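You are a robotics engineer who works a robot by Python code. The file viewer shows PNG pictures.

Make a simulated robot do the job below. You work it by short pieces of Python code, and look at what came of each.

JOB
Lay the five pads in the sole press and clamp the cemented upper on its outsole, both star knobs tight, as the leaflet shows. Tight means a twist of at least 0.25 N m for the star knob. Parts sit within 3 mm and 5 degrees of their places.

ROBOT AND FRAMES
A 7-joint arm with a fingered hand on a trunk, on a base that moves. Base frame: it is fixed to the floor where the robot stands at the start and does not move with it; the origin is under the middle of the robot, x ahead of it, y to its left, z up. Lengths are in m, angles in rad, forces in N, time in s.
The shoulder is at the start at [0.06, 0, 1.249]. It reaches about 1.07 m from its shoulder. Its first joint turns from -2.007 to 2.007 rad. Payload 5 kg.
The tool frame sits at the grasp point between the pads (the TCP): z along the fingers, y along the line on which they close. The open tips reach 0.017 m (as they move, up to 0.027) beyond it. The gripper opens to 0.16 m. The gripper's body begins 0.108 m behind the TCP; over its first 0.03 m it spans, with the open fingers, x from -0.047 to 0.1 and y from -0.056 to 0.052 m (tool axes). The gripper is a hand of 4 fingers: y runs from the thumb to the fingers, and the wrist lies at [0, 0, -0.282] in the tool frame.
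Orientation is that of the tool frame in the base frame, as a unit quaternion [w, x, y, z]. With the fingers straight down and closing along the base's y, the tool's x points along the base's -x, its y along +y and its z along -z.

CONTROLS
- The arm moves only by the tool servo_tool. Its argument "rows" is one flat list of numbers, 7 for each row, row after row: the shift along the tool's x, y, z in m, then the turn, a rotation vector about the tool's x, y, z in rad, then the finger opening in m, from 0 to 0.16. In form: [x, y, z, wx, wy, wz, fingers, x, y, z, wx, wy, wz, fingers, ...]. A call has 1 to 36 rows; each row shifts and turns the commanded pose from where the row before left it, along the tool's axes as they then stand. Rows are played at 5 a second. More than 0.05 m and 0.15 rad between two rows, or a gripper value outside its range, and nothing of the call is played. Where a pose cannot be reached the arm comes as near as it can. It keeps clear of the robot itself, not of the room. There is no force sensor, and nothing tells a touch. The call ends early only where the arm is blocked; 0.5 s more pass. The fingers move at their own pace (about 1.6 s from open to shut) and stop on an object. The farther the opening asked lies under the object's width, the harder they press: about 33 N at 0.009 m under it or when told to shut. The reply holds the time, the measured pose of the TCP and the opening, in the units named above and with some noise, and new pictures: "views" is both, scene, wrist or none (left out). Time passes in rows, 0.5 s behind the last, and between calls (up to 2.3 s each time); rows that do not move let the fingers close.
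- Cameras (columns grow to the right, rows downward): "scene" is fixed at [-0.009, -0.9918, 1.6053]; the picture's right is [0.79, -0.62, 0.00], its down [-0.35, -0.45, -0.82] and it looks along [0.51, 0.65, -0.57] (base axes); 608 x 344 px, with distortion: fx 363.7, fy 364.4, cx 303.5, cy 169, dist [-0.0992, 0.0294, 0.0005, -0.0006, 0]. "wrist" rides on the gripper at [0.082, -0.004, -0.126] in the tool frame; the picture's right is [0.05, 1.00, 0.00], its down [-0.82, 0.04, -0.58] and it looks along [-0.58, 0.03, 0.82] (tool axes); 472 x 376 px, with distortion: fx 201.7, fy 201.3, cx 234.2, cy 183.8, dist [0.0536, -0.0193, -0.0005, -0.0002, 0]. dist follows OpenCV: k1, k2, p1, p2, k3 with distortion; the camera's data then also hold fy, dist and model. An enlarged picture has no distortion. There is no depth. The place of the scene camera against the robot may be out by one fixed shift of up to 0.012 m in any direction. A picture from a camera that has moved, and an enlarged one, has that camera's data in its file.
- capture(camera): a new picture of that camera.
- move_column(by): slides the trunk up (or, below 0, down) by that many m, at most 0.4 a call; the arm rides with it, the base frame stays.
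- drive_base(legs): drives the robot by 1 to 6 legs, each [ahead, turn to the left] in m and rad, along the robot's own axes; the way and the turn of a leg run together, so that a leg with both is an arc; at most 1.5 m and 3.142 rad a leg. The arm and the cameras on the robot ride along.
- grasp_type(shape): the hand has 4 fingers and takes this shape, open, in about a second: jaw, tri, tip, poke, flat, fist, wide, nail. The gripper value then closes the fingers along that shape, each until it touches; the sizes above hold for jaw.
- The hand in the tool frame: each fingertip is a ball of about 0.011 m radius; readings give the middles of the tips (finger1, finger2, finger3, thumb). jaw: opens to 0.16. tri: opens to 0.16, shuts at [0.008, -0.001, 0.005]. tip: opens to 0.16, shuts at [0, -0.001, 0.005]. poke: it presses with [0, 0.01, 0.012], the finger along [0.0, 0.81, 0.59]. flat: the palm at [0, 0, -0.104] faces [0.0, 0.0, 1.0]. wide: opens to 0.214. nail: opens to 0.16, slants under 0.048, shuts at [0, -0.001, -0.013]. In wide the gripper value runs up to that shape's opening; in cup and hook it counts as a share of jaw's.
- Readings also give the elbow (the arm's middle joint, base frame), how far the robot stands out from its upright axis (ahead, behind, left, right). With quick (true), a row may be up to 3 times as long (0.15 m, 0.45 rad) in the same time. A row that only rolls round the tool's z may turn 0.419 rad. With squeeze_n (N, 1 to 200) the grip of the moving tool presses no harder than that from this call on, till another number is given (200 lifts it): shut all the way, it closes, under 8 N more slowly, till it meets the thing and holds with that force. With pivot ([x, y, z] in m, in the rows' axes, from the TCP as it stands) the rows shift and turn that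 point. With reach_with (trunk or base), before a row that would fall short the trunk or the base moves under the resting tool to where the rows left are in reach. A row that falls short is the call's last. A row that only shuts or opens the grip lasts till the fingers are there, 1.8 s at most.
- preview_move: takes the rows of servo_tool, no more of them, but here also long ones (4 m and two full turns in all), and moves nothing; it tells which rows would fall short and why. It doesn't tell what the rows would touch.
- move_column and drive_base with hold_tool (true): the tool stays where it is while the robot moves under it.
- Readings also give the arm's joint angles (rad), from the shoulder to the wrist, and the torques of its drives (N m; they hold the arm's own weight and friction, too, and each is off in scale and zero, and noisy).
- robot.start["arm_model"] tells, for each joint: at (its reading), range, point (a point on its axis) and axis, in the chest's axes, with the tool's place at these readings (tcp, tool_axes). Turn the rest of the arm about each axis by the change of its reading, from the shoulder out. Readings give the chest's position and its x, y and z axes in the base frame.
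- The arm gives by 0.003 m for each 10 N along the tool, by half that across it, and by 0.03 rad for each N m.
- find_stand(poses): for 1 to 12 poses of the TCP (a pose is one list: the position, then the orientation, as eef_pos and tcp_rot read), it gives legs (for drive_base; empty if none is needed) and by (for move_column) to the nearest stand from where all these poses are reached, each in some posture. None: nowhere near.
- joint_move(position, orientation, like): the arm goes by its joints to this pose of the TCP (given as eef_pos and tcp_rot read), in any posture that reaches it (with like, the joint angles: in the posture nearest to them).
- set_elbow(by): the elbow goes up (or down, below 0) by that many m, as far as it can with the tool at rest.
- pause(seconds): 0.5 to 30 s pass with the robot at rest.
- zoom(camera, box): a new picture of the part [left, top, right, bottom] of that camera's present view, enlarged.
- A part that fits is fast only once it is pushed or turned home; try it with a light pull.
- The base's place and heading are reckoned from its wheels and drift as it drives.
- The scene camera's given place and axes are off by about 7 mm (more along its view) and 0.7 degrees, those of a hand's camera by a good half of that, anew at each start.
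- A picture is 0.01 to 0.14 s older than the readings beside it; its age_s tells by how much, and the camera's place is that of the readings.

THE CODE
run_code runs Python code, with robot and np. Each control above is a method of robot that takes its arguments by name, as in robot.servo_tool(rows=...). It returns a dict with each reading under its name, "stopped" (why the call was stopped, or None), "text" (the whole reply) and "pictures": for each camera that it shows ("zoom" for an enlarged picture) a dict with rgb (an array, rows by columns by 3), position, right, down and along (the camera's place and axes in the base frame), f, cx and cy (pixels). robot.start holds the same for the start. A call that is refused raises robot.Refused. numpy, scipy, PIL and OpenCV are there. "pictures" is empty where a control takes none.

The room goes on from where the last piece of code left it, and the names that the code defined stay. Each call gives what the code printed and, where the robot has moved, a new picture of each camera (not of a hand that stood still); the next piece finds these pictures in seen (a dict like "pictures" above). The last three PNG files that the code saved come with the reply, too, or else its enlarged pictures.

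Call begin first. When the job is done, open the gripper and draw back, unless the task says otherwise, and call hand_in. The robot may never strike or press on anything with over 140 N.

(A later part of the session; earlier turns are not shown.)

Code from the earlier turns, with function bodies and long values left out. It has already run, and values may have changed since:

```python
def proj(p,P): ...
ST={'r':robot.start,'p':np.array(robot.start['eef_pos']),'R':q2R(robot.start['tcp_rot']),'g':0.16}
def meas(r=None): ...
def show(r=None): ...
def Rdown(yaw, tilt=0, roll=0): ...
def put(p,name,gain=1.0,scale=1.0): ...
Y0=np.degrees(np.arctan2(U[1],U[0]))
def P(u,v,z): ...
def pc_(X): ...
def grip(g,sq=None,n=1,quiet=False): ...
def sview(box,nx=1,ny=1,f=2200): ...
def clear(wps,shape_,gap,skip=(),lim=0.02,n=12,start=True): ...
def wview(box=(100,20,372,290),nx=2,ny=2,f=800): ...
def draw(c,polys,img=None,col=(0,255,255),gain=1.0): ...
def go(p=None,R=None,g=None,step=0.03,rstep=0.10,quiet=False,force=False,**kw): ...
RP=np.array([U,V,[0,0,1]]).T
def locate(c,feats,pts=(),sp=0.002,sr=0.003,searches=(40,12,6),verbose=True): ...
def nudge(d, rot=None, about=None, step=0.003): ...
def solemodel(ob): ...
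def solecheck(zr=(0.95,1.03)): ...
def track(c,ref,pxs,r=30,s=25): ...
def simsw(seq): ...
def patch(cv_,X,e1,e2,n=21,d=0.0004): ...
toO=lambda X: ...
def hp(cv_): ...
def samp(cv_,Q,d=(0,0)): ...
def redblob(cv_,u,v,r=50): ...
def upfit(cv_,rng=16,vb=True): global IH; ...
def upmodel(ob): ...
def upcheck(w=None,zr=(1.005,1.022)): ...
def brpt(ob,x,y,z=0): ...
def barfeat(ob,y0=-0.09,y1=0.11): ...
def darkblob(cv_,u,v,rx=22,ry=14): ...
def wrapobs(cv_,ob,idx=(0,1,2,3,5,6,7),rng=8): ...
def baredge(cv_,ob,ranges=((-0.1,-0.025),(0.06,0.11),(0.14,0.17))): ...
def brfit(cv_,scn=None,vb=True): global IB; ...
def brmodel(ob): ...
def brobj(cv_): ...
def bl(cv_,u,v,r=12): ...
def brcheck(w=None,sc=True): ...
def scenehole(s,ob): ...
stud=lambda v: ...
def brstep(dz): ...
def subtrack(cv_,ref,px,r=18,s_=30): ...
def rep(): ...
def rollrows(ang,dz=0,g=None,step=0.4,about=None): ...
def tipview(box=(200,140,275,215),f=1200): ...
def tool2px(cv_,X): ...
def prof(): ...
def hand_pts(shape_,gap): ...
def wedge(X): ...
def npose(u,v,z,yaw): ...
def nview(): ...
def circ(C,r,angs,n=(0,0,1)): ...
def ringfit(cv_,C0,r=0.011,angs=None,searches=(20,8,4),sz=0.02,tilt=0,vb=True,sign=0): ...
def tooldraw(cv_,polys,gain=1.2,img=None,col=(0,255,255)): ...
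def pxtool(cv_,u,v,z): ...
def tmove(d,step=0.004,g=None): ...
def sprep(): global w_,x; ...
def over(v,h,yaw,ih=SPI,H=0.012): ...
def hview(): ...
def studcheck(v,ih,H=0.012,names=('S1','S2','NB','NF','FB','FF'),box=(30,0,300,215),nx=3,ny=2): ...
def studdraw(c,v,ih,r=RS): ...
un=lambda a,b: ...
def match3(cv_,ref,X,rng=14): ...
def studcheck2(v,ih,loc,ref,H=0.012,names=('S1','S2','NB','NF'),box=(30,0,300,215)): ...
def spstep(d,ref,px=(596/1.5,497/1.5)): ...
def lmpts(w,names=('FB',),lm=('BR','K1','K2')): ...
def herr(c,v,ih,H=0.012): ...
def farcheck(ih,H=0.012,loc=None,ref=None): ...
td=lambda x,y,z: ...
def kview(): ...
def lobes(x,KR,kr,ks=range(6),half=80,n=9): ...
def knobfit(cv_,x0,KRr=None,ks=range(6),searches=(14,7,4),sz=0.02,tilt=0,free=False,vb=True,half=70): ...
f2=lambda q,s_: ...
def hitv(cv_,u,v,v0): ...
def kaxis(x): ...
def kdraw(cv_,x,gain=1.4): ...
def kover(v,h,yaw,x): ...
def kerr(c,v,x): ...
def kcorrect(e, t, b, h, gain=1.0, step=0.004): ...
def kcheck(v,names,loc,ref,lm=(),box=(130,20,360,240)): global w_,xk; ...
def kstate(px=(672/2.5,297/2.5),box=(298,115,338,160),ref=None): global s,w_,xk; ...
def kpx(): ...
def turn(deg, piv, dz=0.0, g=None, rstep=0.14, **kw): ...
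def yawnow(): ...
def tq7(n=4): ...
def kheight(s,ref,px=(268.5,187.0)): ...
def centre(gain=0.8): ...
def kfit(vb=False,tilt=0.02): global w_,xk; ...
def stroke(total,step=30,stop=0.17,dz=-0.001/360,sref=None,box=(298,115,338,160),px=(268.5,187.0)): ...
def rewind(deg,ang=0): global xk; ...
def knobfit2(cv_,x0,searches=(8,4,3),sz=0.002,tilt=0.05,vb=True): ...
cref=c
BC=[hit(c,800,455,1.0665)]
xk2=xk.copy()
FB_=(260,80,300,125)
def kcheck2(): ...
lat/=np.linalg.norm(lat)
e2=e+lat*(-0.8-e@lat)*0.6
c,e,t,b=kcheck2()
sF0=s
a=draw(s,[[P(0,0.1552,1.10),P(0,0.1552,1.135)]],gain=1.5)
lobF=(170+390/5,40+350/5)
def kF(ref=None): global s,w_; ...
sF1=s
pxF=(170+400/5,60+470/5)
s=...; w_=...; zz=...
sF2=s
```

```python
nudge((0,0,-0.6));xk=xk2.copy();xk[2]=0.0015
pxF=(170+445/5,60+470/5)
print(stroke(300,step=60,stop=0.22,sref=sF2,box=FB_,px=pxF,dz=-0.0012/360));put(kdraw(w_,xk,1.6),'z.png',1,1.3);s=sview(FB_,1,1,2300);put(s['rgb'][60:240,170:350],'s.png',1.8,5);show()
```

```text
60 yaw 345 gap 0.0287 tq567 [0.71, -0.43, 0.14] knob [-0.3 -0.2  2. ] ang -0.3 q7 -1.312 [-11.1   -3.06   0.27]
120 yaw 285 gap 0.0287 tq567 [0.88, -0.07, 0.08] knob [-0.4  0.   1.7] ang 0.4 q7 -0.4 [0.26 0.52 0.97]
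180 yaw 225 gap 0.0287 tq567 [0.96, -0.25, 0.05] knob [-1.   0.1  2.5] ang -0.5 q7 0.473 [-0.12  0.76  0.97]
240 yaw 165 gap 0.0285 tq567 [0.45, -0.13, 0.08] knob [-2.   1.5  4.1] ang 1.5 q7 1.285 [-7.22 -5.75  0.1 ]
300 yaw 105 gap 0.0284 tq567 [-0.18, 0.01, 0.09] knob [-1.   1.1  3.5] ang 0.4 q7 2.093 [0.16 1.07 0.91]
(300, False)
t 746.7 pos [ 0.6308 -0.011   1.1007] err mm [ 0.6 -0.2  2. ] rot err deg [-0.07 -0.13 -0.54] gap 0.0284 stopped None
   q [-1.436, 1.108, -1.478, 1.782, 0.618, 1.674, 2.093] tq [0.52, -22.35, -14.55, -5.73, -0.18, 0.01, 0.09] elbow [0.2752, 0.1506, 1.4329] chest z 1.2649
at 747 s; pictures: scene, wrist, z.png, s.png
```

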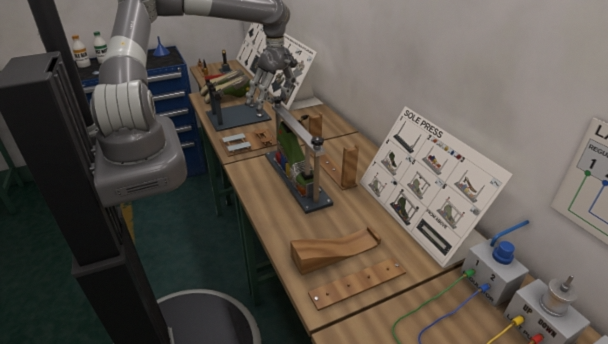

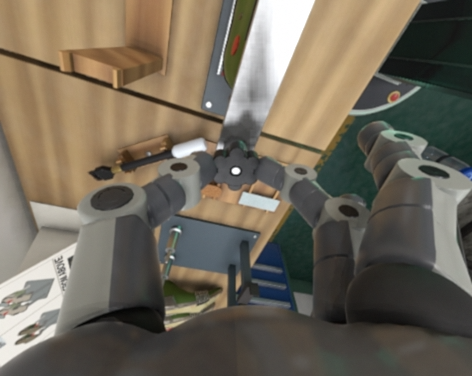

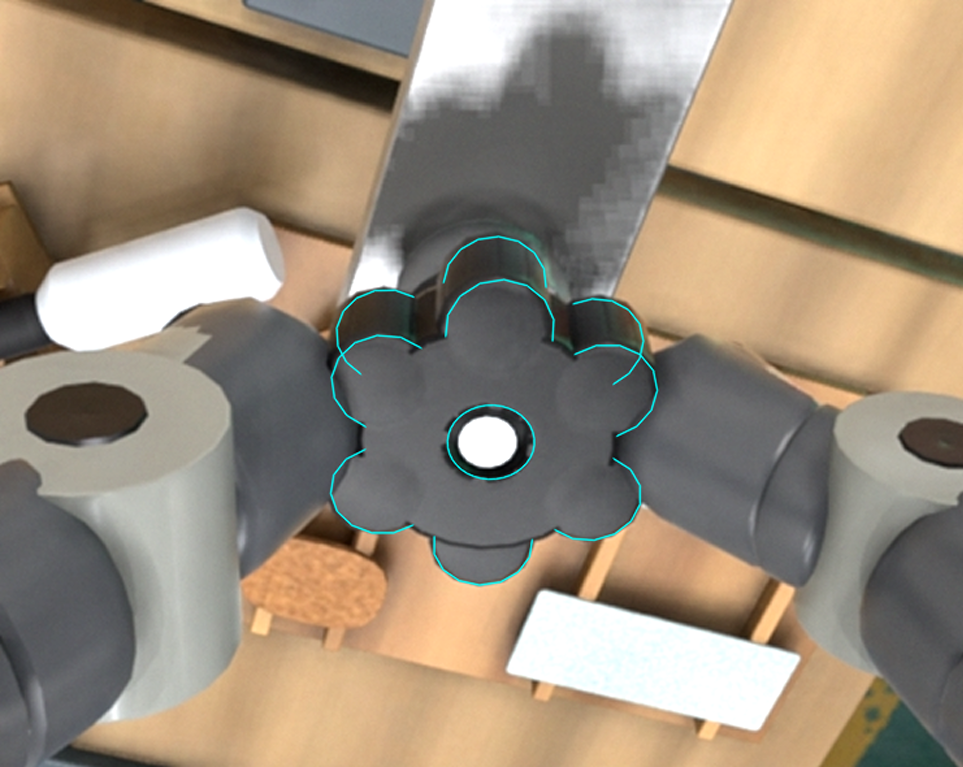

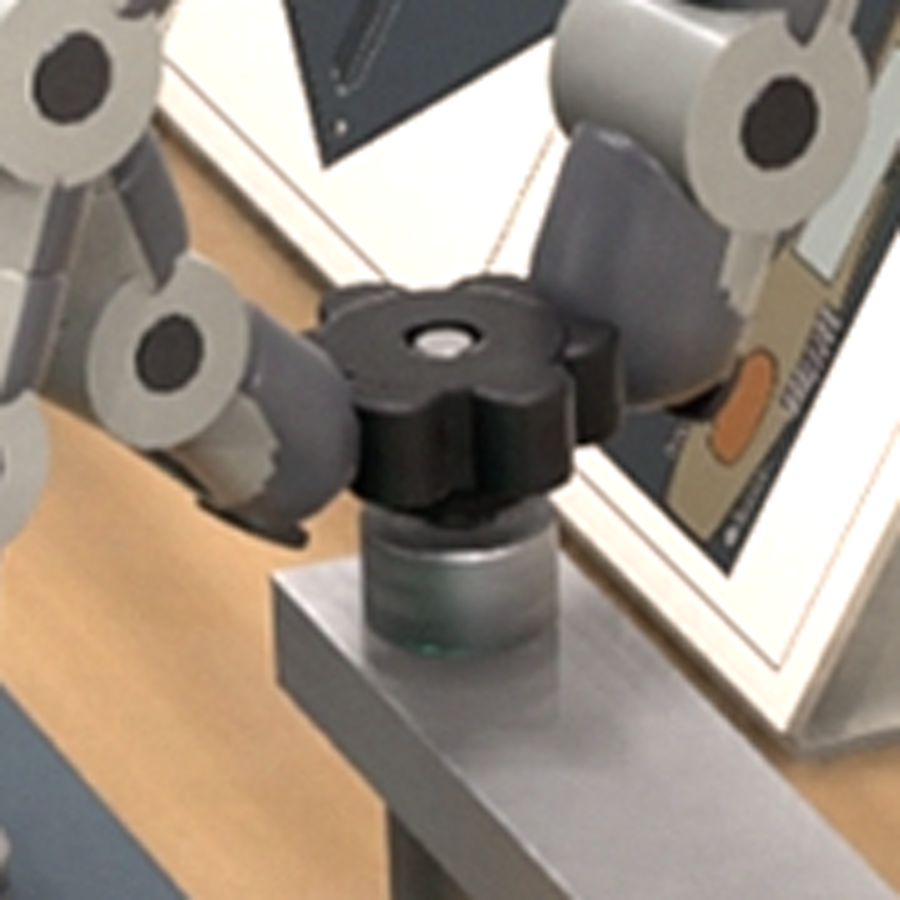

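```python
grip(0.054,n=2,quiet=True)
w_=kview();xk=knobfit(w_,xk,sz=0.002,tilt=0.02,half=70,searches=(14,6,3))
KT=np.array([0,0.0005,-0.0015]);C=ST['p']+ST['R']@xk[:3];R1=Rdown(Y0+yawnow(),0)
go(C-R1@KT,R1,step=0.003,rstep=0.02,quiet=True);xk[:3]=KT
def resync():
    p_,_=meas()
    if np.linalg.norm(p_-ST['p'])>0.004: print('  resync',np.round((p_-ST['p'])*1000,1));ST['p']=p_
for k in range(2):
    rewind(300);xk[:3]=KT;resync()
    grip(0.0,sq=10,n=3,quiet=True);kfit(True)
    d,hit_=stroke(300,step=60,stop=0.2,sref=sF2,box=FB_,px=pxF,dz=-0.0015/360)
    if hit_: break
put(kdraw(w_,xk,1.6),'z.png',1,1.3);s=sview(FB_,1,1,2300);put(s['rgb'][60:240,170:350],'s.png',1.8,5);show()
```

```text
knob (tool mm) [-0.02  0.98  2.12] ang 0.4 tilt [ 0.2 -2. ] R,r [13.4   5.63] inl 42 / 66
  knob (tool mm) [ 0.46  1.96 -2.64] ang -0.7 tilt [0.4 0.2] R,r [13.4   5.63] inl 48 / 66
  yaw 44.9 q [-0.688, 0.463, -0.218, 1.794, -0.164, 1.049, -2.215]
  knob (tool mm) [-0.46 -0.23 -1.36] ang -1.2 tilt [0.2 1.1] R,r [13.4   5.63] inl 47 / 66
60 yaw 345 gap 0.0284 tq567 [0.54, 0.28, 0.0] knob [-0.5 -0.3 -0.8] ang -0.3 q7 -1.299 [-11.44   1.29   0.27]
120 yaw 285 gap 0.0282 tq567 [0.49, 0.51, 0.07] knob [-0.4  0.5 -0.8] ang 0.2 q7 -0.386 [0.04 1.41 0.79]
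180 yaw 225 gap 0.0277 tq567 [0.28, -0.16, -0.01] knob [-1.   0.3  0.7] ang -0.7 q7 0.457 [-0.69  1.91  0.76]
240 yaw 165 gap 0.0274 tq567 [0.19, -0.02, 0.05] knob [-2.   0.9  2. ] ang -0.0 q7 1.279 [-0.89  1.25  0.01]
300 yaw 105 gap 0.0272 tq567 [-0.33, -0.13, -0.01] knob [-0.6  0.8  1.4] ang 0.8 q7 2.096 [-9.34  7.51  0.76]
  knob (tool mm) [1.18 0.95 0.23] ang -0.6 tilt [ 0.7 -0. ] R,r [13.4   5.63] inl 49 / 66
  yaw 44.6 q [-0.684, 0.459, -0.213, 1.799, -0.164, 1.04, -2.208]
  knob (tool mm) [-0.65 -0.04 -1.05] ang -1.2 tilt [0.9 1.2] R,r [13.4   5.63] inl 49 / 66
60 yaw 345 gap 0.0286 tq567 [-0.13, -0.2, 0.05] knob [-0.7  0.5 -0.5] ang -1.1 q7 -1.297 [-11.4    2.83   0.28]
120 yaw 285 gap 0.0286 tq567 [0.07, -0.09, 0.01] knob [-0.6  0.6 -0.1] ang -0.3 q7 -0.391 [-7.81  7.15  0.73]
180 yaw 225 gap 0.0282 tq567 [0.28, -0.2, 0.07] knob [-1.3  0.2  0.4] ang -1.2 q7 0.464 [-4.52  6.32  0.77]
240 yaw 165 gap 0.0282 tq567 [0.01, -0.05, -0.04] knob [-1.6  0.8  1.2] ang 0.4 q7 1.293 [  5.52 -23.47   0.19]
300 yaw 105 gap 0.0281 tq567 [-0.63, -0.09, -0.03] knob [-1.1  0.3  1.4] ang 0.2 q7 2.108 [-9.2   7.88  0.77]
t 794.7 pos [ 0.6308 -0.0114  1.0962] err mm [3.  0.5 4.1] rot err deg [ 0.   -0.16 -0.44] gap 0.0281 stopped None
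   q [-1.438, 1.094, -1.463, 1.796, 0.632, 1.641, 2.108] tq [1.54, -21.67, -14.44, -5.47, -0.63, -0.09, -0.03] elbow [0.2754, 0.1517, 1.4366] chest z 1.2645
at 795 s; pictures: scene, wrist, z.png, s.png
```

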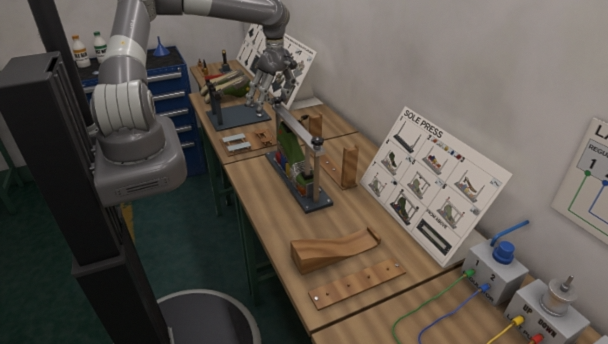

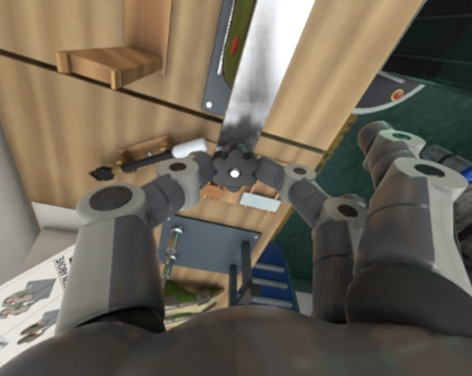

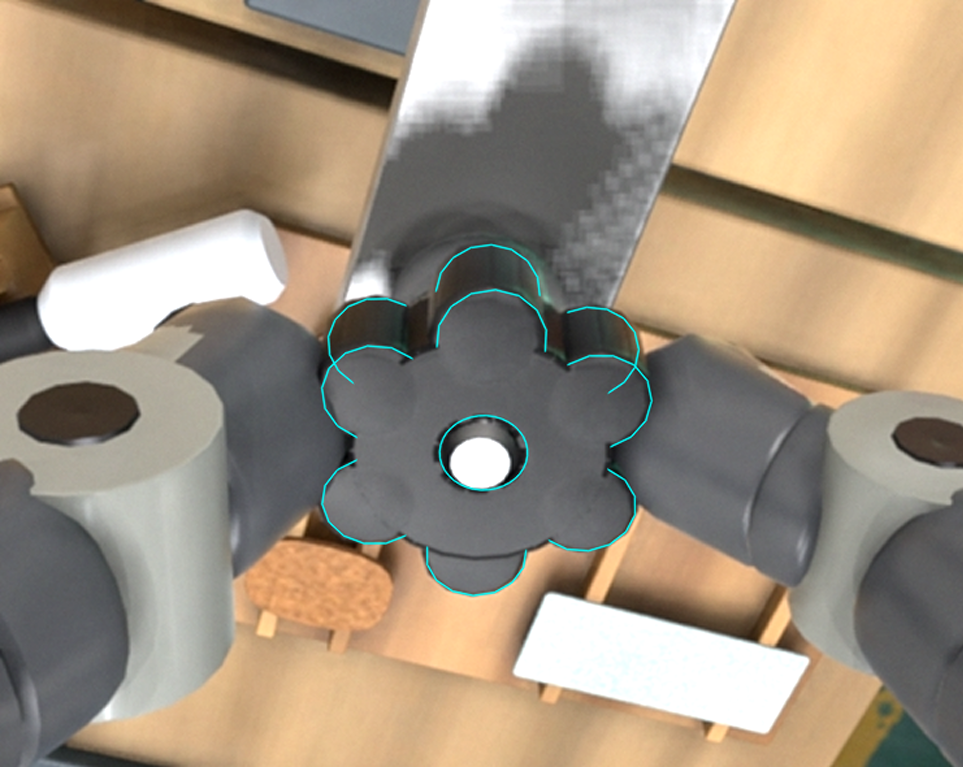

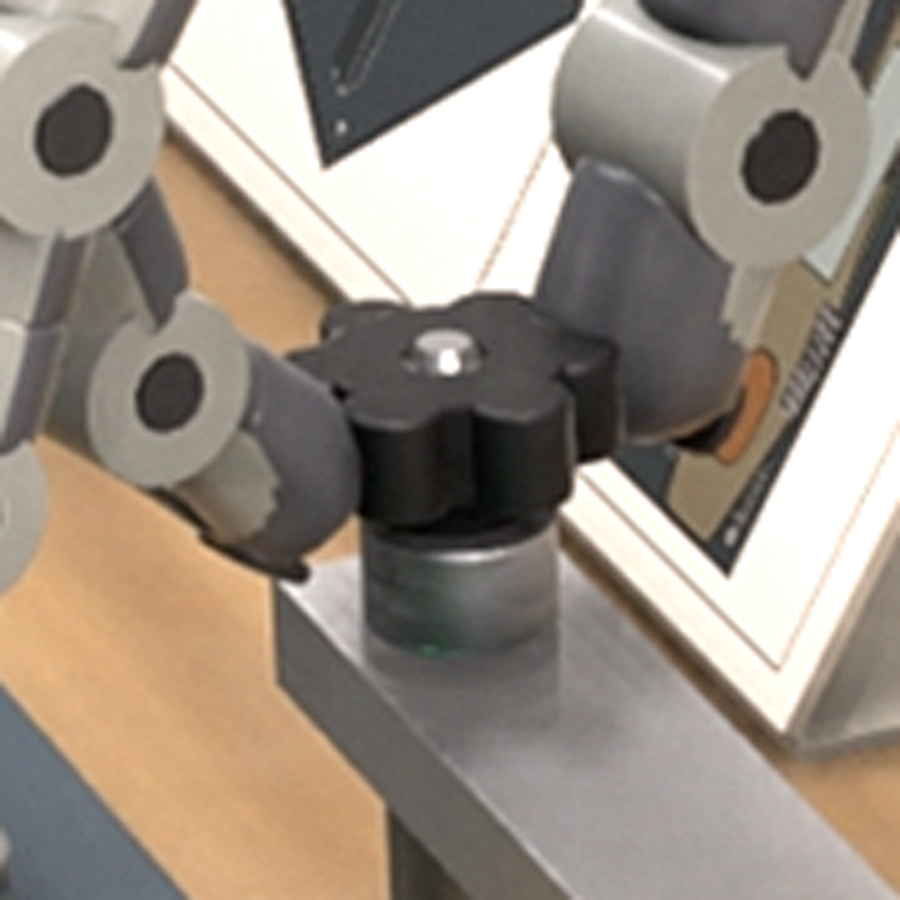

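```python
sF3=s
for k in range(2):
    rewind(300);xk[:3]=KT;resync()
    grip(0.0,sq=10,n=3,quiet=True);kfit(True)
    d,hit_=stroke(300,step=30,stop=0.17,dz=-0.0015/360)
    s=sview(FB_,1,1,2300);print('bar corner',subtrack(s,sF2,(170+277/5,60+680/5),8,6),'knob',subtrack(s,sF3,(170+480/5,60+305/5),9,8))
    if hit_: break
put(kdraw(w_,xk,1.6),'z.png',1,1.3);put(s['rgb'][60:240,170:350],'s.png',1.8,5);show()
```

```text
knob (tool mm) [-0.62  0.64 -1.34] ang -1.0 tilt [1.4 0.4] R,r [13.4   5.63] inl 48 / 66
  yaw 44.4 q [-0.679, 0.461, -0.211, 1.803, -0.155, 1.033, -2.21]
  resync [ 1.8 -1.3  3.8]
  knob (tool mm) [-0.6   0.35 -1.17] ang -1.0 tilt [0.9 0.7] R,r [13.4   5.63] inl 49 / 66
30 yaw 14 gap 0.0282 tq567 [0.16, -0.1, -0.01] knob [-0.6  0.2 -0.6] ang -1.2 q7 -1.752 
60 yaw 344 gap 0.0277 tq567 [0.19, -0.16, 0.02] knob [-0.7  0.1 -0. ] ang -0.8 q7 -1.278 
90 yaw 314 gap 0.0273 tq567 [0.0, -0.25, 0.06] knob [-0.2 -0.  -0.3] ang -0.7 q7 -0.827 
120 yaw 284 gap 0.0269 tq567 [-0.28, 0.07, 0.02] knob [-0.3  0.4  0.2] ang -0.4 q7 -0.382 
150 yaw 254 gap 0.0282 tq567 [0.04, -0.27, 0.02] knob [-1.7  0.2  2.4] ang -1.4 q7 0.054 
180 yaw 224 gap 0.0278 tq567 [0.13, -0.61, -0.1] knob [-1.5 -0.1  2.2] ang -1.2 q7 0.471 
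210 yaw 194 gap 0.0278 tq567 [0.25, -0.21, 0.06] knob [-0.4  0.4  0.9] ang -0.4 q7 0.888 
240 yaw 164 gap 0.0273 tq567 [0.13, -0.61, 0.07] knob [-2.2  1.   2.9] ang -0.2 q7 1.3 
270 yaw 134 gap 0.0273 tq567 [-0.28, -0.49, 0.07] knob [-1.2  0.9  2.1] ang -0.1 q7 1.7 
300 yaw 104 gap 0.0277 tq567 [-0.58, -0.12, 0.0] knob [-1.1  0.6  2.5] ang 0.1 q7 2.115 
bar corner [ 0.02 -0.03  1.  ] knob [0.16 1.35 0.98]
  knob (tool mm) [0.46 1.2  0.94] ang -1.0 tilt [0.9 0.5] R,r [13.4   5.63] inl 49 / 66
  yaw 44.6 q [-0.684, 0.464, -0.218, 1.796, -0.155, 1.04, -2.217]
  knob (tool mm) [ 0.13  0.64 -1.35] ang -0.5 tilt [-0.  -0.7] R,r [13.4   5.63] inl 49 / 66
30 yaw 15 gap 0.0279 tq567 [-0.1, 0.53, 0.02] knob [-0.4  0.6 -1.2] ang -0.9 q7 -1.74 
60 yaw 345 gap 0.0276 tq567 [-0.26, 0.32, 0.09] knob [-0.5  1.  -0.8] ang -0.5 q7 -1.278 
90 yaw 315 gap 0.0276 tq567 [-0.23, 0.64, 0.07] knob [-0.2  1.5 -1.2] ang -0.5 q7 -0.826 
120 yaw 285 gap 0.0276 tq567 [-0.39, 0.84, -0.04] knob [-0.1  1.9 -0.9] ang 0.2 q7 -0.382 
150 yaw 255 gap 0.0276 tq567 [-0.25, 0.74, -0.03] knob [-0.9  1.8  0.9] ang -0.7 q7 0.061 
180 yaw 225 gap 0.0273 tq567 [-0.21, 0.96, -0.01] knob [-0.7  1.5  0.7] ang -0.4 q7 0.485 
210 yaw 195 gap 0.0267 tq567 [-0.16, 0.83, 0.09] knob [ 0.5  0.6 -0.7] ang 0.2 q7 0.89 
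240 yaw 165 gap 0.0263 tq567 [0.05, 0.44, 0.12] knob [-1.2  0.6  1.1] ang 0.8 q7 1.286 
270 yaw 135 gap 0.0268 tq567 [0.38, 1.12, 0.13] knob [-0.9  0.5  1.7] ang 0.5 q7 1.705 
300 yaw 105 gap 0.0269 tq567 [-0.27, 0.58, 0.22] knob [-1.1  0.2  2. ] ang -1.2 q7 2.117 
bar corner [-0.08  0.29  1.  ] knob [-0.39  2.51  0.95]
t 846.0 pos [ 0.6296 -0.0105  1.0934] err mm [0.8 0.9 2. ] rot err deg [-0.08 -0.24 -0.25] gap 0.0269 stopped None
   q [-1.438, 1.087, -1.45, 1.798, 0.632, 1.621, 2.117] tq [1.31, -21.53, -13.8, -5.84, -0.27, 0.58, 0.22] elbow [0.2748, 0.1499, 1.4383] chest z 1.2648
at 846 s; pictures: scene, wrist, z.png, s.png
```

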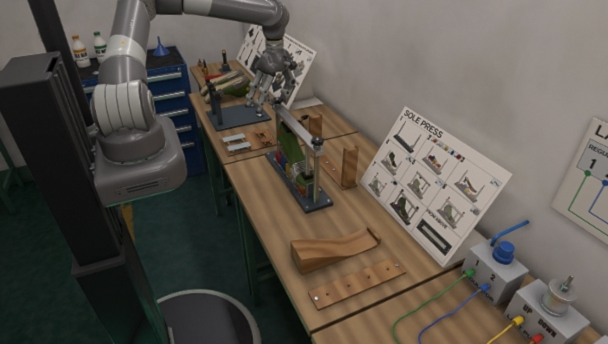

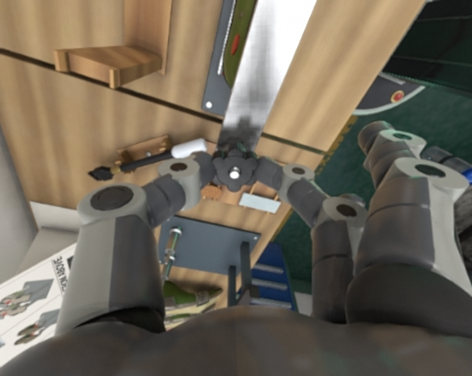

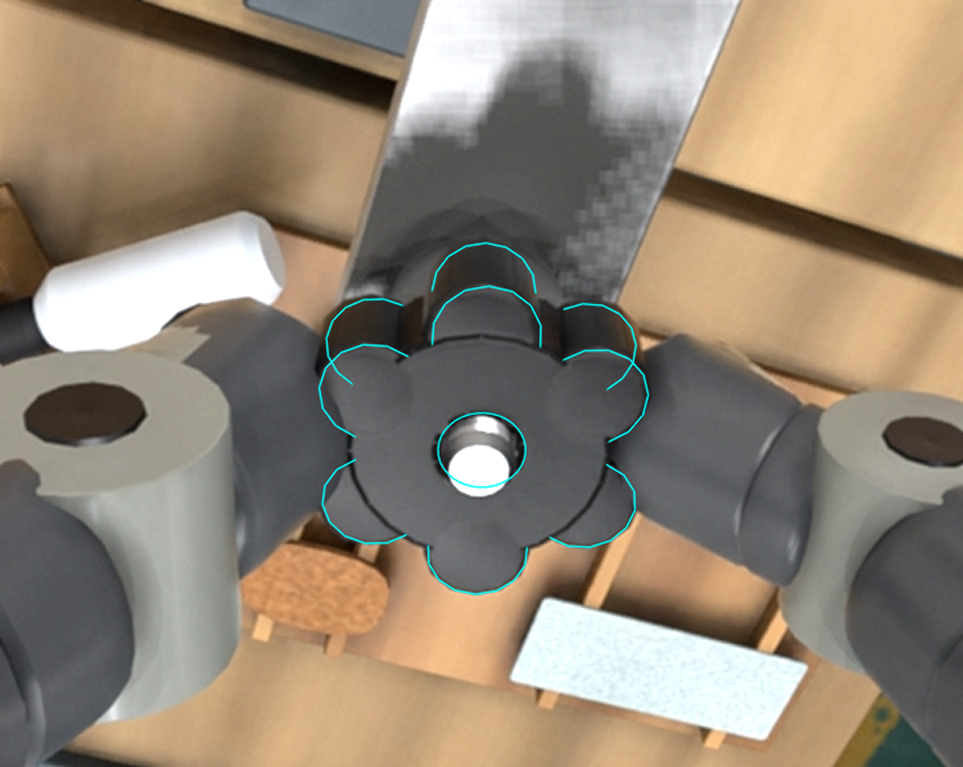

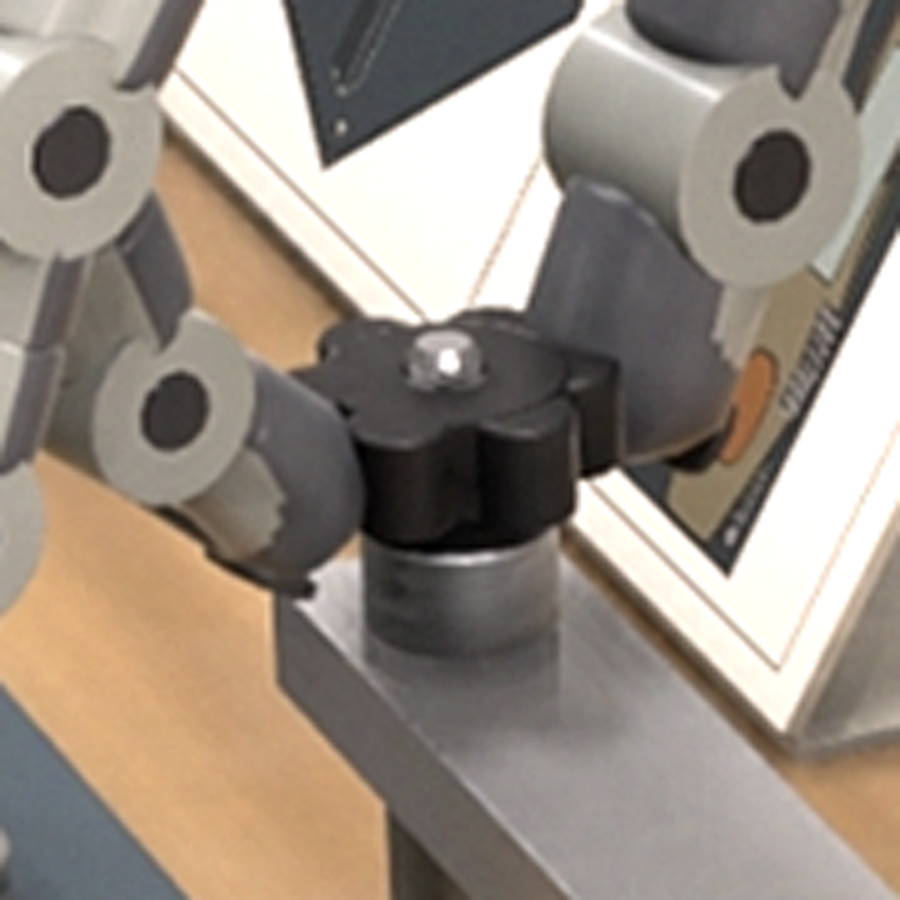

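```python
def avgtq(n=3):
    t=[ST['r']['joint torques'][6]]
    for i in range(n-1): ST['r']=robot.pause(seconds=0.5);t.append(ST['r']['joint torques'][6])
    return float(np.mean(t)),t
def tighten(target=0.5,step=6,maxdeg=90):
    z0,t=avgtq(4);print('zero',round(z0,3),t);kfit();a0=np.degrees(xk[3]);piv=np.r_[xk[:2],0.005];done=0
    while done<maxdeg:
        turn(step,piv,dz=-0.00125*step/360);done+=step;m,t=avgtq();kfit()
        print(done,'tq %.2f'%m,t,'knob lag %.1f'%(a0-np.degrees(xk[3])),'gap',ST['r']['finger_gap'],np.round(xk[:3]*1000,1))
        if m>target or abs(a0-np.degrees(xk[3]))>9: break
    return done,m
rewind(120);xk[:3]=KT;resync();print('free',avgtq(4))
grip(0.0,sq=10,n=2,quiet=True);grip(0.0,sq=30,n=3);kfit(True)
print(tighten())
put(kdraw(w_,xk,1.6),'z.png',1,1.3);s=sview(FB_,1,1,2300);put(s['rgb'][60:240,170:350],'s.png',1.8,5);show()
```

```text
knob (tool mm) [ 0.71 -1.27 -0.39] ang -0.7 tilt [1.1 0.2] R,r [13.4   5.63] inl 52 / 66
  yaw 227.2 q [-1.23, 0.667, -0.953, 1.796, 0.305, 1.19, 0.445]
free (-0.015000000000000001, [0.03, -0.06, -0.02, -0.01])
gap 0.0263 tips [[0.0301, 0.0945, 0.0039], [0.0, 0.0242, 0.0064], [-0.0304, 0.0962, 0.0043], [-0.0001, -0.024, 0.0042]]
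  knob (tool mm) [-0.9   1.29 -0.37] ang -0.5 tilt [-0.3  0.2] R,r [13.4   5.63] inl 55 / 66
zero 0.055 [0.07, 0.03, 0.06, 0.06]
6 tq 0.22 [0.17, 0.28, 0.22] knob lag 0.7 gap 0.0263 [-0.7  1.3 -0.6]
12 tq 0.30 [0.29, 0.28, 0.33] knob lag 0.7 gap 0.0263 [-0.7  1.3 -0.5]
18 tq 0.30 [0.37, 0.24, 0.29] knob lag 0.7 gap 0.0263 [-0.6  1.4 -0.8]
24 tq 0.36 [0.41, 0.32, 0.34] knob lag 0.5 gap 0.0263 [-0.1  1.5 -1.4]
30 tq 0.34 [0.33, 0.35, 0.33] knob lag 0.7 gap 0.0263 [-0.3  1.5 -1.2]
36 tq 0.41 [0.46, 0.38, 0.39] knob lag 0.2 gap 0.0263 [-0.1  1.7 -1.2]
42 tq 0.45 [0.46, 0.47, 0.41] knob lag 0.8 gap 0.0263 [-0.3  1.6 -1.1]
48 tq 0.51 [0.48, 0.49, 0.55] knob lag 0.7 gap 0.0263 [-0.4  1.5 -0.8]
(48, 0.5066666666666667)
t 870.4 pos [ 0.6315 -0.0101  1.0928] err mm [1.1 1.3 2.4] rot err deg [-0.27 -0.31  0.55] gap 0.0263 stopped None
   q [-1.344, 0.805, -1.161, 1.796, 0.456, 1.314, 1.091] tq [1.96, -22.42, -12.99, -9.68, -0.09, -0.43, 0.55] elbow [0.2737, 0.084, 1.5212] chest z 1.2639
at 870 s; pictures: scene, wrist, z.png, s.png
```

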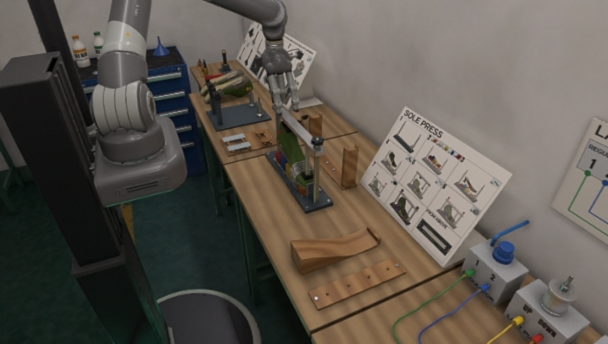

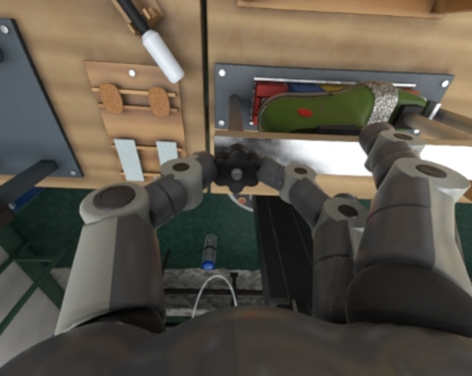

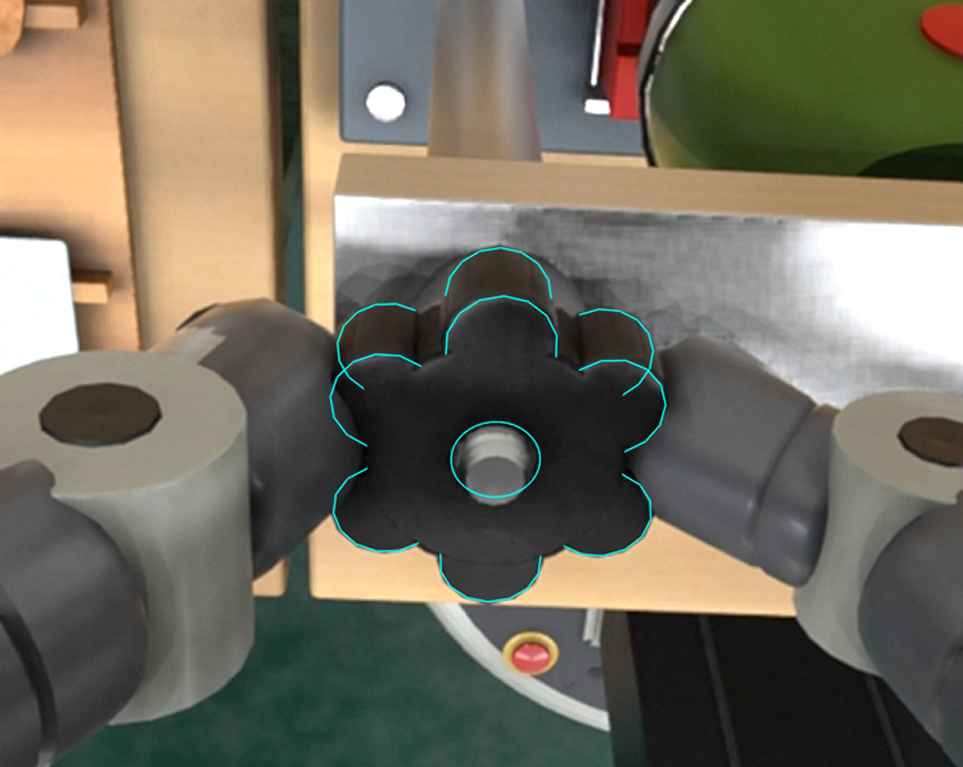

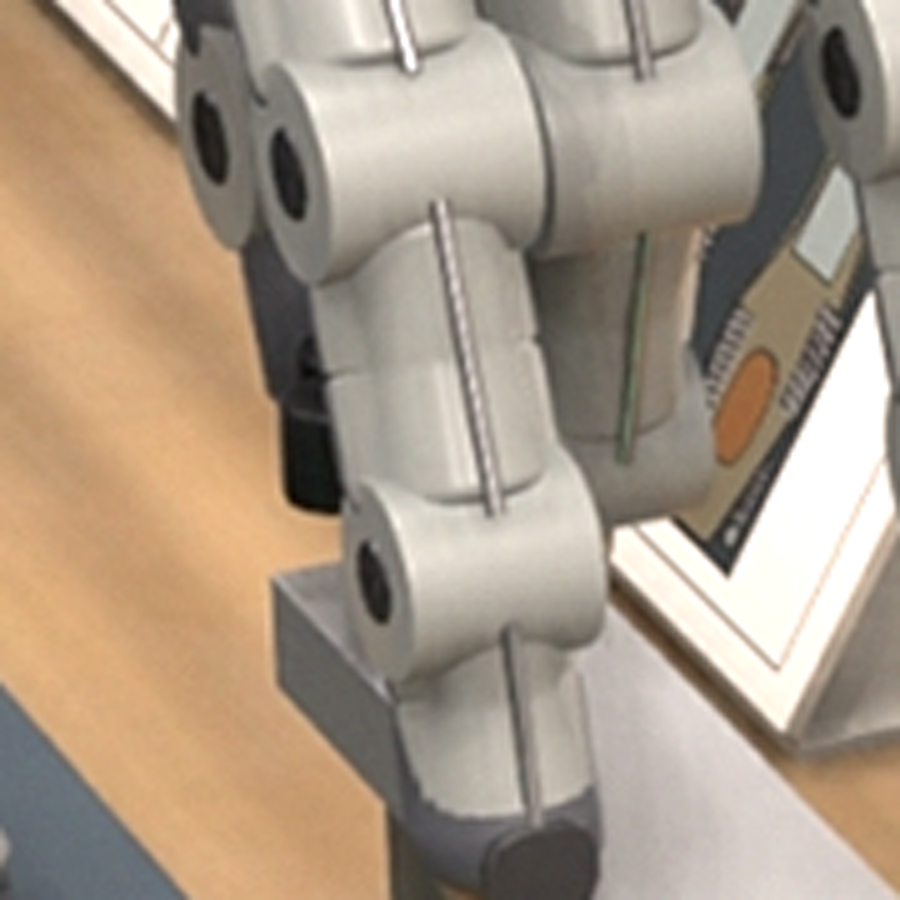

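```python
import inspect
grip(0.054,n=2)
resync()
go(ST['p']+[0,0,0.03],step=0.01,quiet=True)
go(ST['p']+[0,0,0.05],step=0.02)
print(np.round(pc_(ST['p'])*1000,1),yawnow())
simsw([(P(0,0,1.175),Rdown(Y0+205,0)),(P(0,-0.1552,1.175),Rdown(Y0+230,0)),(P(0,-0.1552,1.092),Rdown(Y0+230,0)),(P(0,-0.1552,1.092),Rdown(Y0+150,0))])
```

```text
gap 0.0546 tips [[0.0297, 0.1245, -0.0141], [-0.0001, 0.0364, 0.0063], [-0.03, 0.1252, -0.0153], [-0.0005, -0.0402, 0.0043]]
t 874.8 pos [ 0.6307 -0.01    1.1738] err mm [0.3 1.4 3.4] rot err deg [-0.17 -0.44 -0.14] gap 0.0546 stopped None
   q [-1.393, 0.709, -1.255, 1.721, 0.283, 1.477, 1.119] tq [0.18, -18.85, -9.35, -9.37, -0.14, 0.0, -0.02] elbow [0.2531, 0.0674, 1.5495] chest z 1.2639
   predicted [-1.38  0.72 -1.25  1.72  0.29  1.48  1.11]
[  -0.7  153.9 1170.4] 179.20114862683778
   [   0.    0. 1175.] [-1.19  0.49 -1.2   1.89  0.14  1.31  0.55] sw 28 margin [0.59 1.  ] q6 1.31
   [  -0. -155. 1175.] [-0.81  0.39 -1.09  1.92  0.05  1.25 -0.1 ] sw 21 margin [0.64 4.  ] q6 1.25
   [  -0. -155. 1092.] [-0.71  0.52 -0.98  2.    0.26  1.06 -0.16] sw 25 margin [0.56 4.  ] q6 1.06
   [  -0. -155. 1092.] [-0.9   0.78 -1.32  2.    0.52  1.29  0.9 ] sw 45 margin [0.56 4.  ] q6 1.07
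at 875 s; pictures: scene, wrist
```

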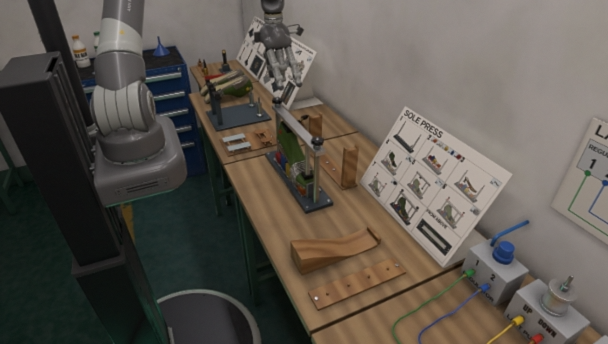

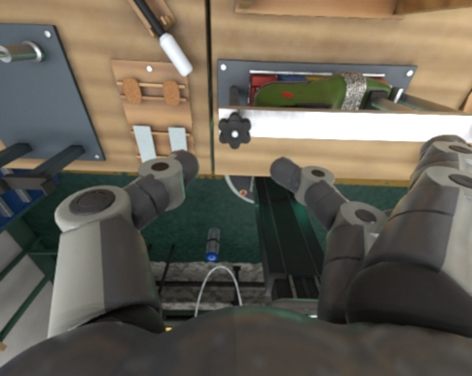

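```python
wps=[(P(0,0,1.175),Rdown(Y0+205,0)),(P(0,-0.1552,1.175),Rdown(Y0+230,0)),(P(0,-0.1552,1.122),Rdown(Y0+230,0))]
clear(wps,'tip',0.054,lim=0.05)
go(*wps[0],quiet=True);go(*wps[1],quiet=True);go(*wps[2],step=0.015)
w_=wview((165,95,305,235),1,1,1100)
kt=ST['R'].T@(P(0,-0.1552,1.093)-meas()[0]);print(kt)
xk=knobfit(w_,np.r_[kt,0,0,0],sz=0.002,half=70,searches=(30,16,8,4,3))
kdraw(w_,xk,1.8)
```

```text
clear: {'postN': (27.0, 'f2', 2, 1.0), 'bar': (40.8, 'f2', 2, 1.0), 'spN': (35.3, 'f2', 2, 1.0), 'knN': (14.8, 'f2', 2, 1.0)}
t 879.3 pos [ 0.5619 -0.31    1.1248] err mm [-0.5  2.9  2.8] rot err deg [-0.11 -0.04 -0.55] gap 0.0546 stopped None
   q [-0.754, 0.459, -1.023, 1.979, 0.168, 1.131, -0.11] tq [-0.4, -15.63, -5.52, -8.92, -0.01, -0.11, 0.06] elbow [0.2942, -0.0935, 1.6023] chest z 1.2631
   predicted [-0.75  0.47 -1.02  1.98  0.18  1.13 -0.14]
[-0.0014  0.0026  0.0318]
  knob (tool mm) [-0.35  2.47 31.43] ang -2.7 tilt [0. 0.] R,r [13.4   5.63] inl 48 / 66
at 879 s; pictures: scene, wrist, 2211_zoom.png
```

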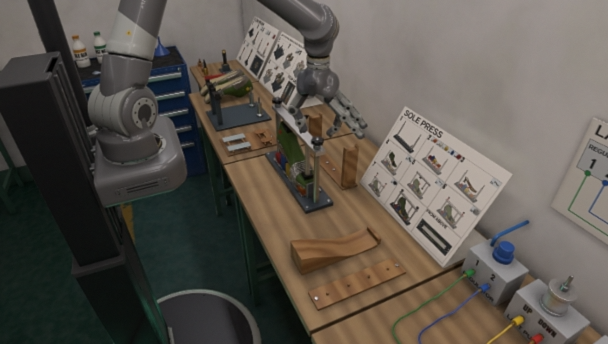

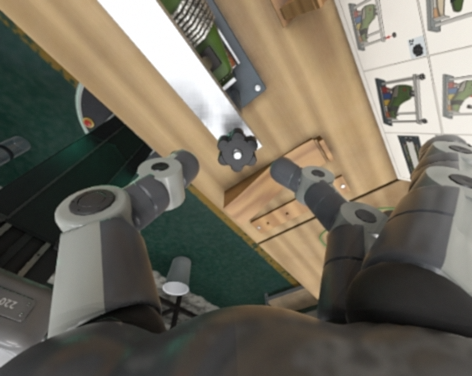

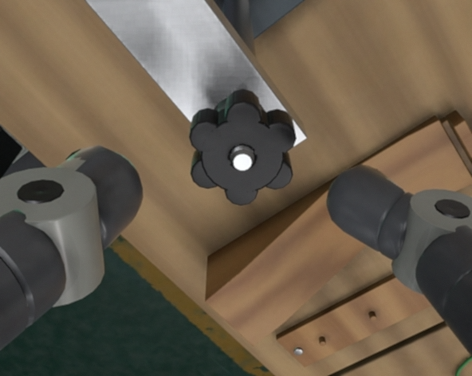

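```python
tmove(np.r_[(xk[:2]-KT[:2])*1000,0]);turn(np.degrees(xk[3]),np.r_[0,0,0.0])
tmove([0,0,20])
w_=kview();xk=knobfit(w_,np.r_[0,0.0005,xk[2]-0.02,0,0,0],sz=0.002,half=70,searches=(30,16,8,4,3))
tmove((xk[:3]-KT)*1000*[1,1,0.95])
w_=kview();xk=knobfit(w_,np.r_[KT,0,0,0],sz=0.002,tilt=0.02,half=70,searches=(16,8,4,3));centre()
w_=kview();xk=knobfit(w_,np.r_[KT,0,0,0],sz=0.002,tilt=0.02,half=70,searches=(16,8,4,3))
print(np.round(pc_(meas()[0])*1000,1),yawnow());kdraw(w_,xk,1.8)
```

```text
knob (tool mm) [-0.08  1.22 10.41] ang 0.7 tilt [0. 0.] R,r [13.4   5.63] inl 41 / 66
  knob (tool mm) [-0.07 -0.62  0.04] ang 0.6 tilt [1.1 0.2] R,r [13.4   5.63] inl 44 / 66
  knob (tool mm) [ 0.87  0.2  -1.23] ang 0.7 tilt [1.2 0.2] R,r [13.4   5.63] inl 43 / 66
[  -0.2 -155.8 1091.7] 232.744632993192
at 883 s; pictures: scene, wrist, 2219_zoom.png, 2222_zoom.png, 2225_zoom.png
```

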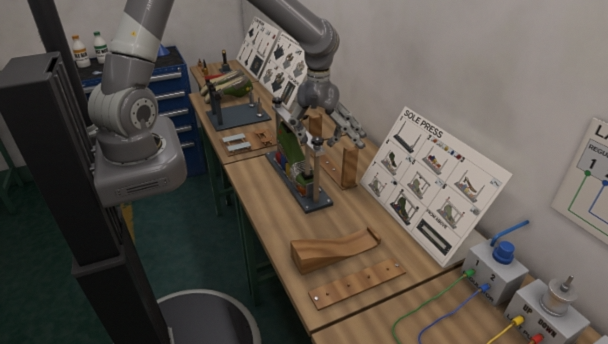

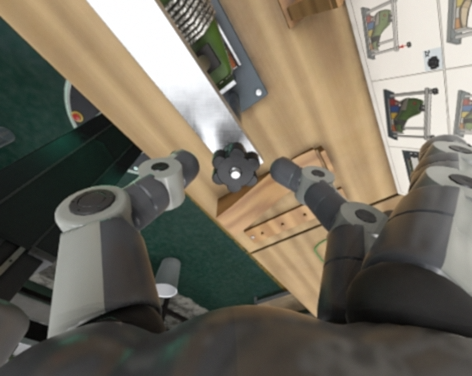

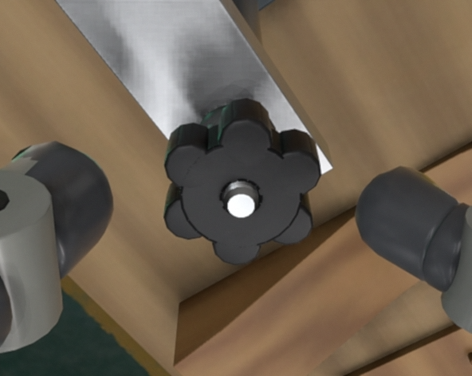

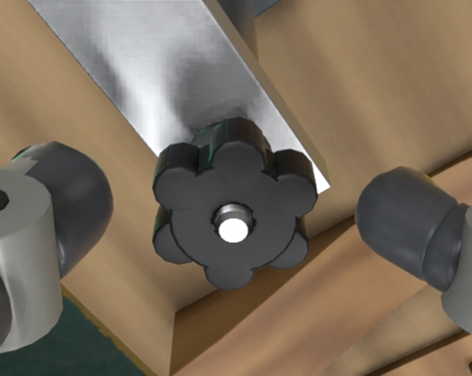

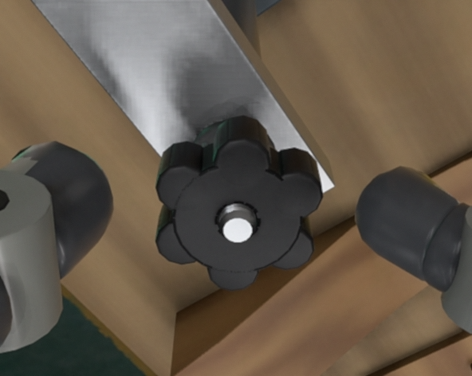

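```python
grip(0,sq=10,n=2);grip(0,sq=30,n=3);kfit(True)
print(tighten(target=0.5))
kdraw(w_,xk,1.8);print(yawnow())
```

```text
gap 0.0297 tips [[0.0299, 0.1066, -0.0004], [0.0006, 0.0256, 0.0066], [-0.0299, 0.1066, -0.0011], [-0.0004, -0.0269, 0.0039]]
gap 0.0284 tips [[0.0302, 0.0936, 0.0048], [0.0, 0.0234, 0.0059], [-0.0297, 0.0916, 0.0046], [-0.0004, -0.0269, 0.0039]]
  knob (tool mm) [-0.17  0.64 -0.43] ang 0.5 tilt [-0.1  0.7] R,r [13.4   5.63] inl 44 / 66
zero 0.005 [-0.02, 0.0, 0.03, 0.01]
6 tq 0.19 [0.19, 0.2, 0.19] knob lag -0.2 gap 0.028 [-0.1  1.1 -0.8]
12 tq 0.22 [0.2, 0.28, 0.17] knob lag 1.1 gap 0.0279 [-0.4  0.8 -0.7]
18 tq 0.19 [0.14, 0.23, 0.19] knob lag 1.5 gap 0.0279 [ 0.   0.9 -1.5]
24 tq 0.23 [0.24, 0.2, 0.24] knob lag 1.3 gap 0.0279 [-0.2  0.9 -1.2]
30 tq 0.25 [0.2, 0.29, 0.25] knob lag 0.8 gap 0.0279 [ 0.2  1.2 -1.8]
36 tq 0.27 [0.3, 0.24, 0.26] knob lag 0.8 gap 0.0276 [ 0.7  1.3 -2.1]
42 tq 0.33 [0.32, 0.35, 0.32] knob lag 1.3 gap 0.0275 [ 0.2  1.3 -1.8]
48 tq 0.32 [0.36, 0.3, 0.29] knob lag 1.3 gap 0.0275 [-0.   1.3 -1.3]
54 tq 0.34 [0.34, 0.37, 0.31] knob lag 1.4 gap 0.0275 [-0.1  1.4 -1.4]
60 tq 0.36 [0.39, 0.37, 0.33] knob lag 0.6 gap 0.0275 [-0.1  1.7 -0.9]
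66 tq 0.43 [0.48, 0.4, 0.4] knob lag 0.5 gap 0.0275 [-1.2  1.8 -0.3]
72 tq 0.45 [0.48, 0.45, 0.43] knob lag 0.4 gap 0.0275 [-1.3  1.8 -0.1]
78 tq 0.56 [0.6, 0.56, 0.52] knob lag 0.7 gap 0.0275 [-1.   1.9 -0.5]
(78, 0.56)
154.74463299319257
at 908 s; pictures: scene, wrist, 2288_zoom.png, 2293_zoom.png, 2298_zoom.png
```

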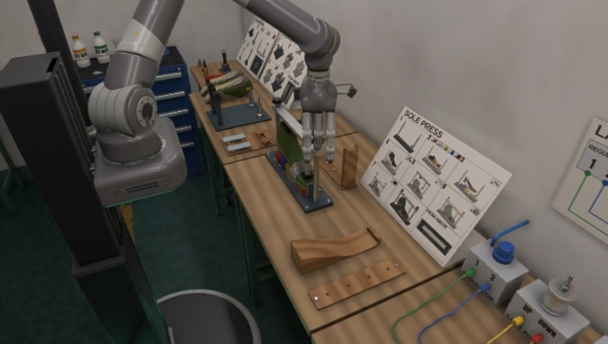

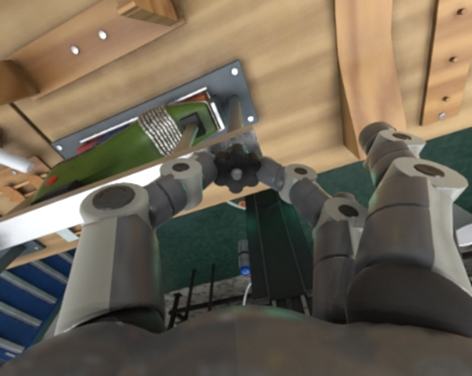

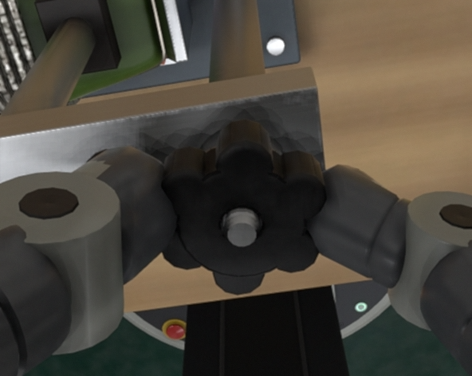

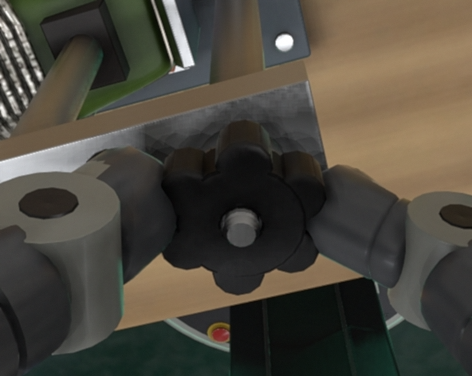

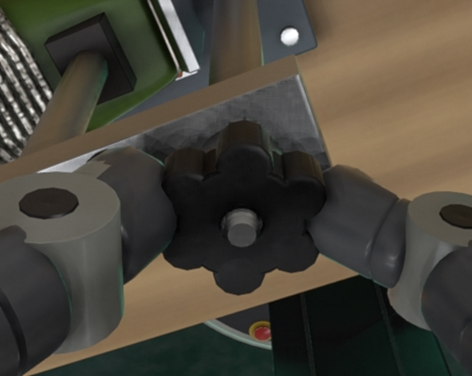

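```python
print(avgtq(6))
grip(0.054,n=2);resync()
print('open',avgtq(4))
go(ST['p']+[0,0,0.03],step=0.01,quiet=True)
turn(-24,np.r_[0,0,0.]);print('back',avgtq(4))
for i in range(4):
    turn(6,np.r_[0,0,0.]);print(avgtq(4))
print(yawnow())
w_=wview((165,95,305,235),1,1,1100)
```

```text
(0.5166666666666667, [0.52, 0.56, 0.48, 0.46, 0.55, 0.53])
gap 0.0549 tips [[0.0299, 0.1245, -0.0135], [0.0002, 0.0376, 0.0065], [-0.0304, 0.1188, -0.0099], [0.0002, -0.0397, 0.0036]]
open (0.0275, [0.06, 0.05, 0.01, -0.01])
back (-0.009999999999999998, [-0.06, 0.0, 0.01, 0.01])
(-0.0275, [-0.04, -0.04, 0.0, -0.03])
(-0.01, [0.0, -0.02, 0.0, -0.02])
(-0.030000000000000002, [-0.07, -0.02, 0.02, -0.05])
(-0.035, [-0.02, -0.07, -0.05, 0.0])
154.74463299319257
at 925 s; pictures: scene, wrist, 2336_zoom.png
```

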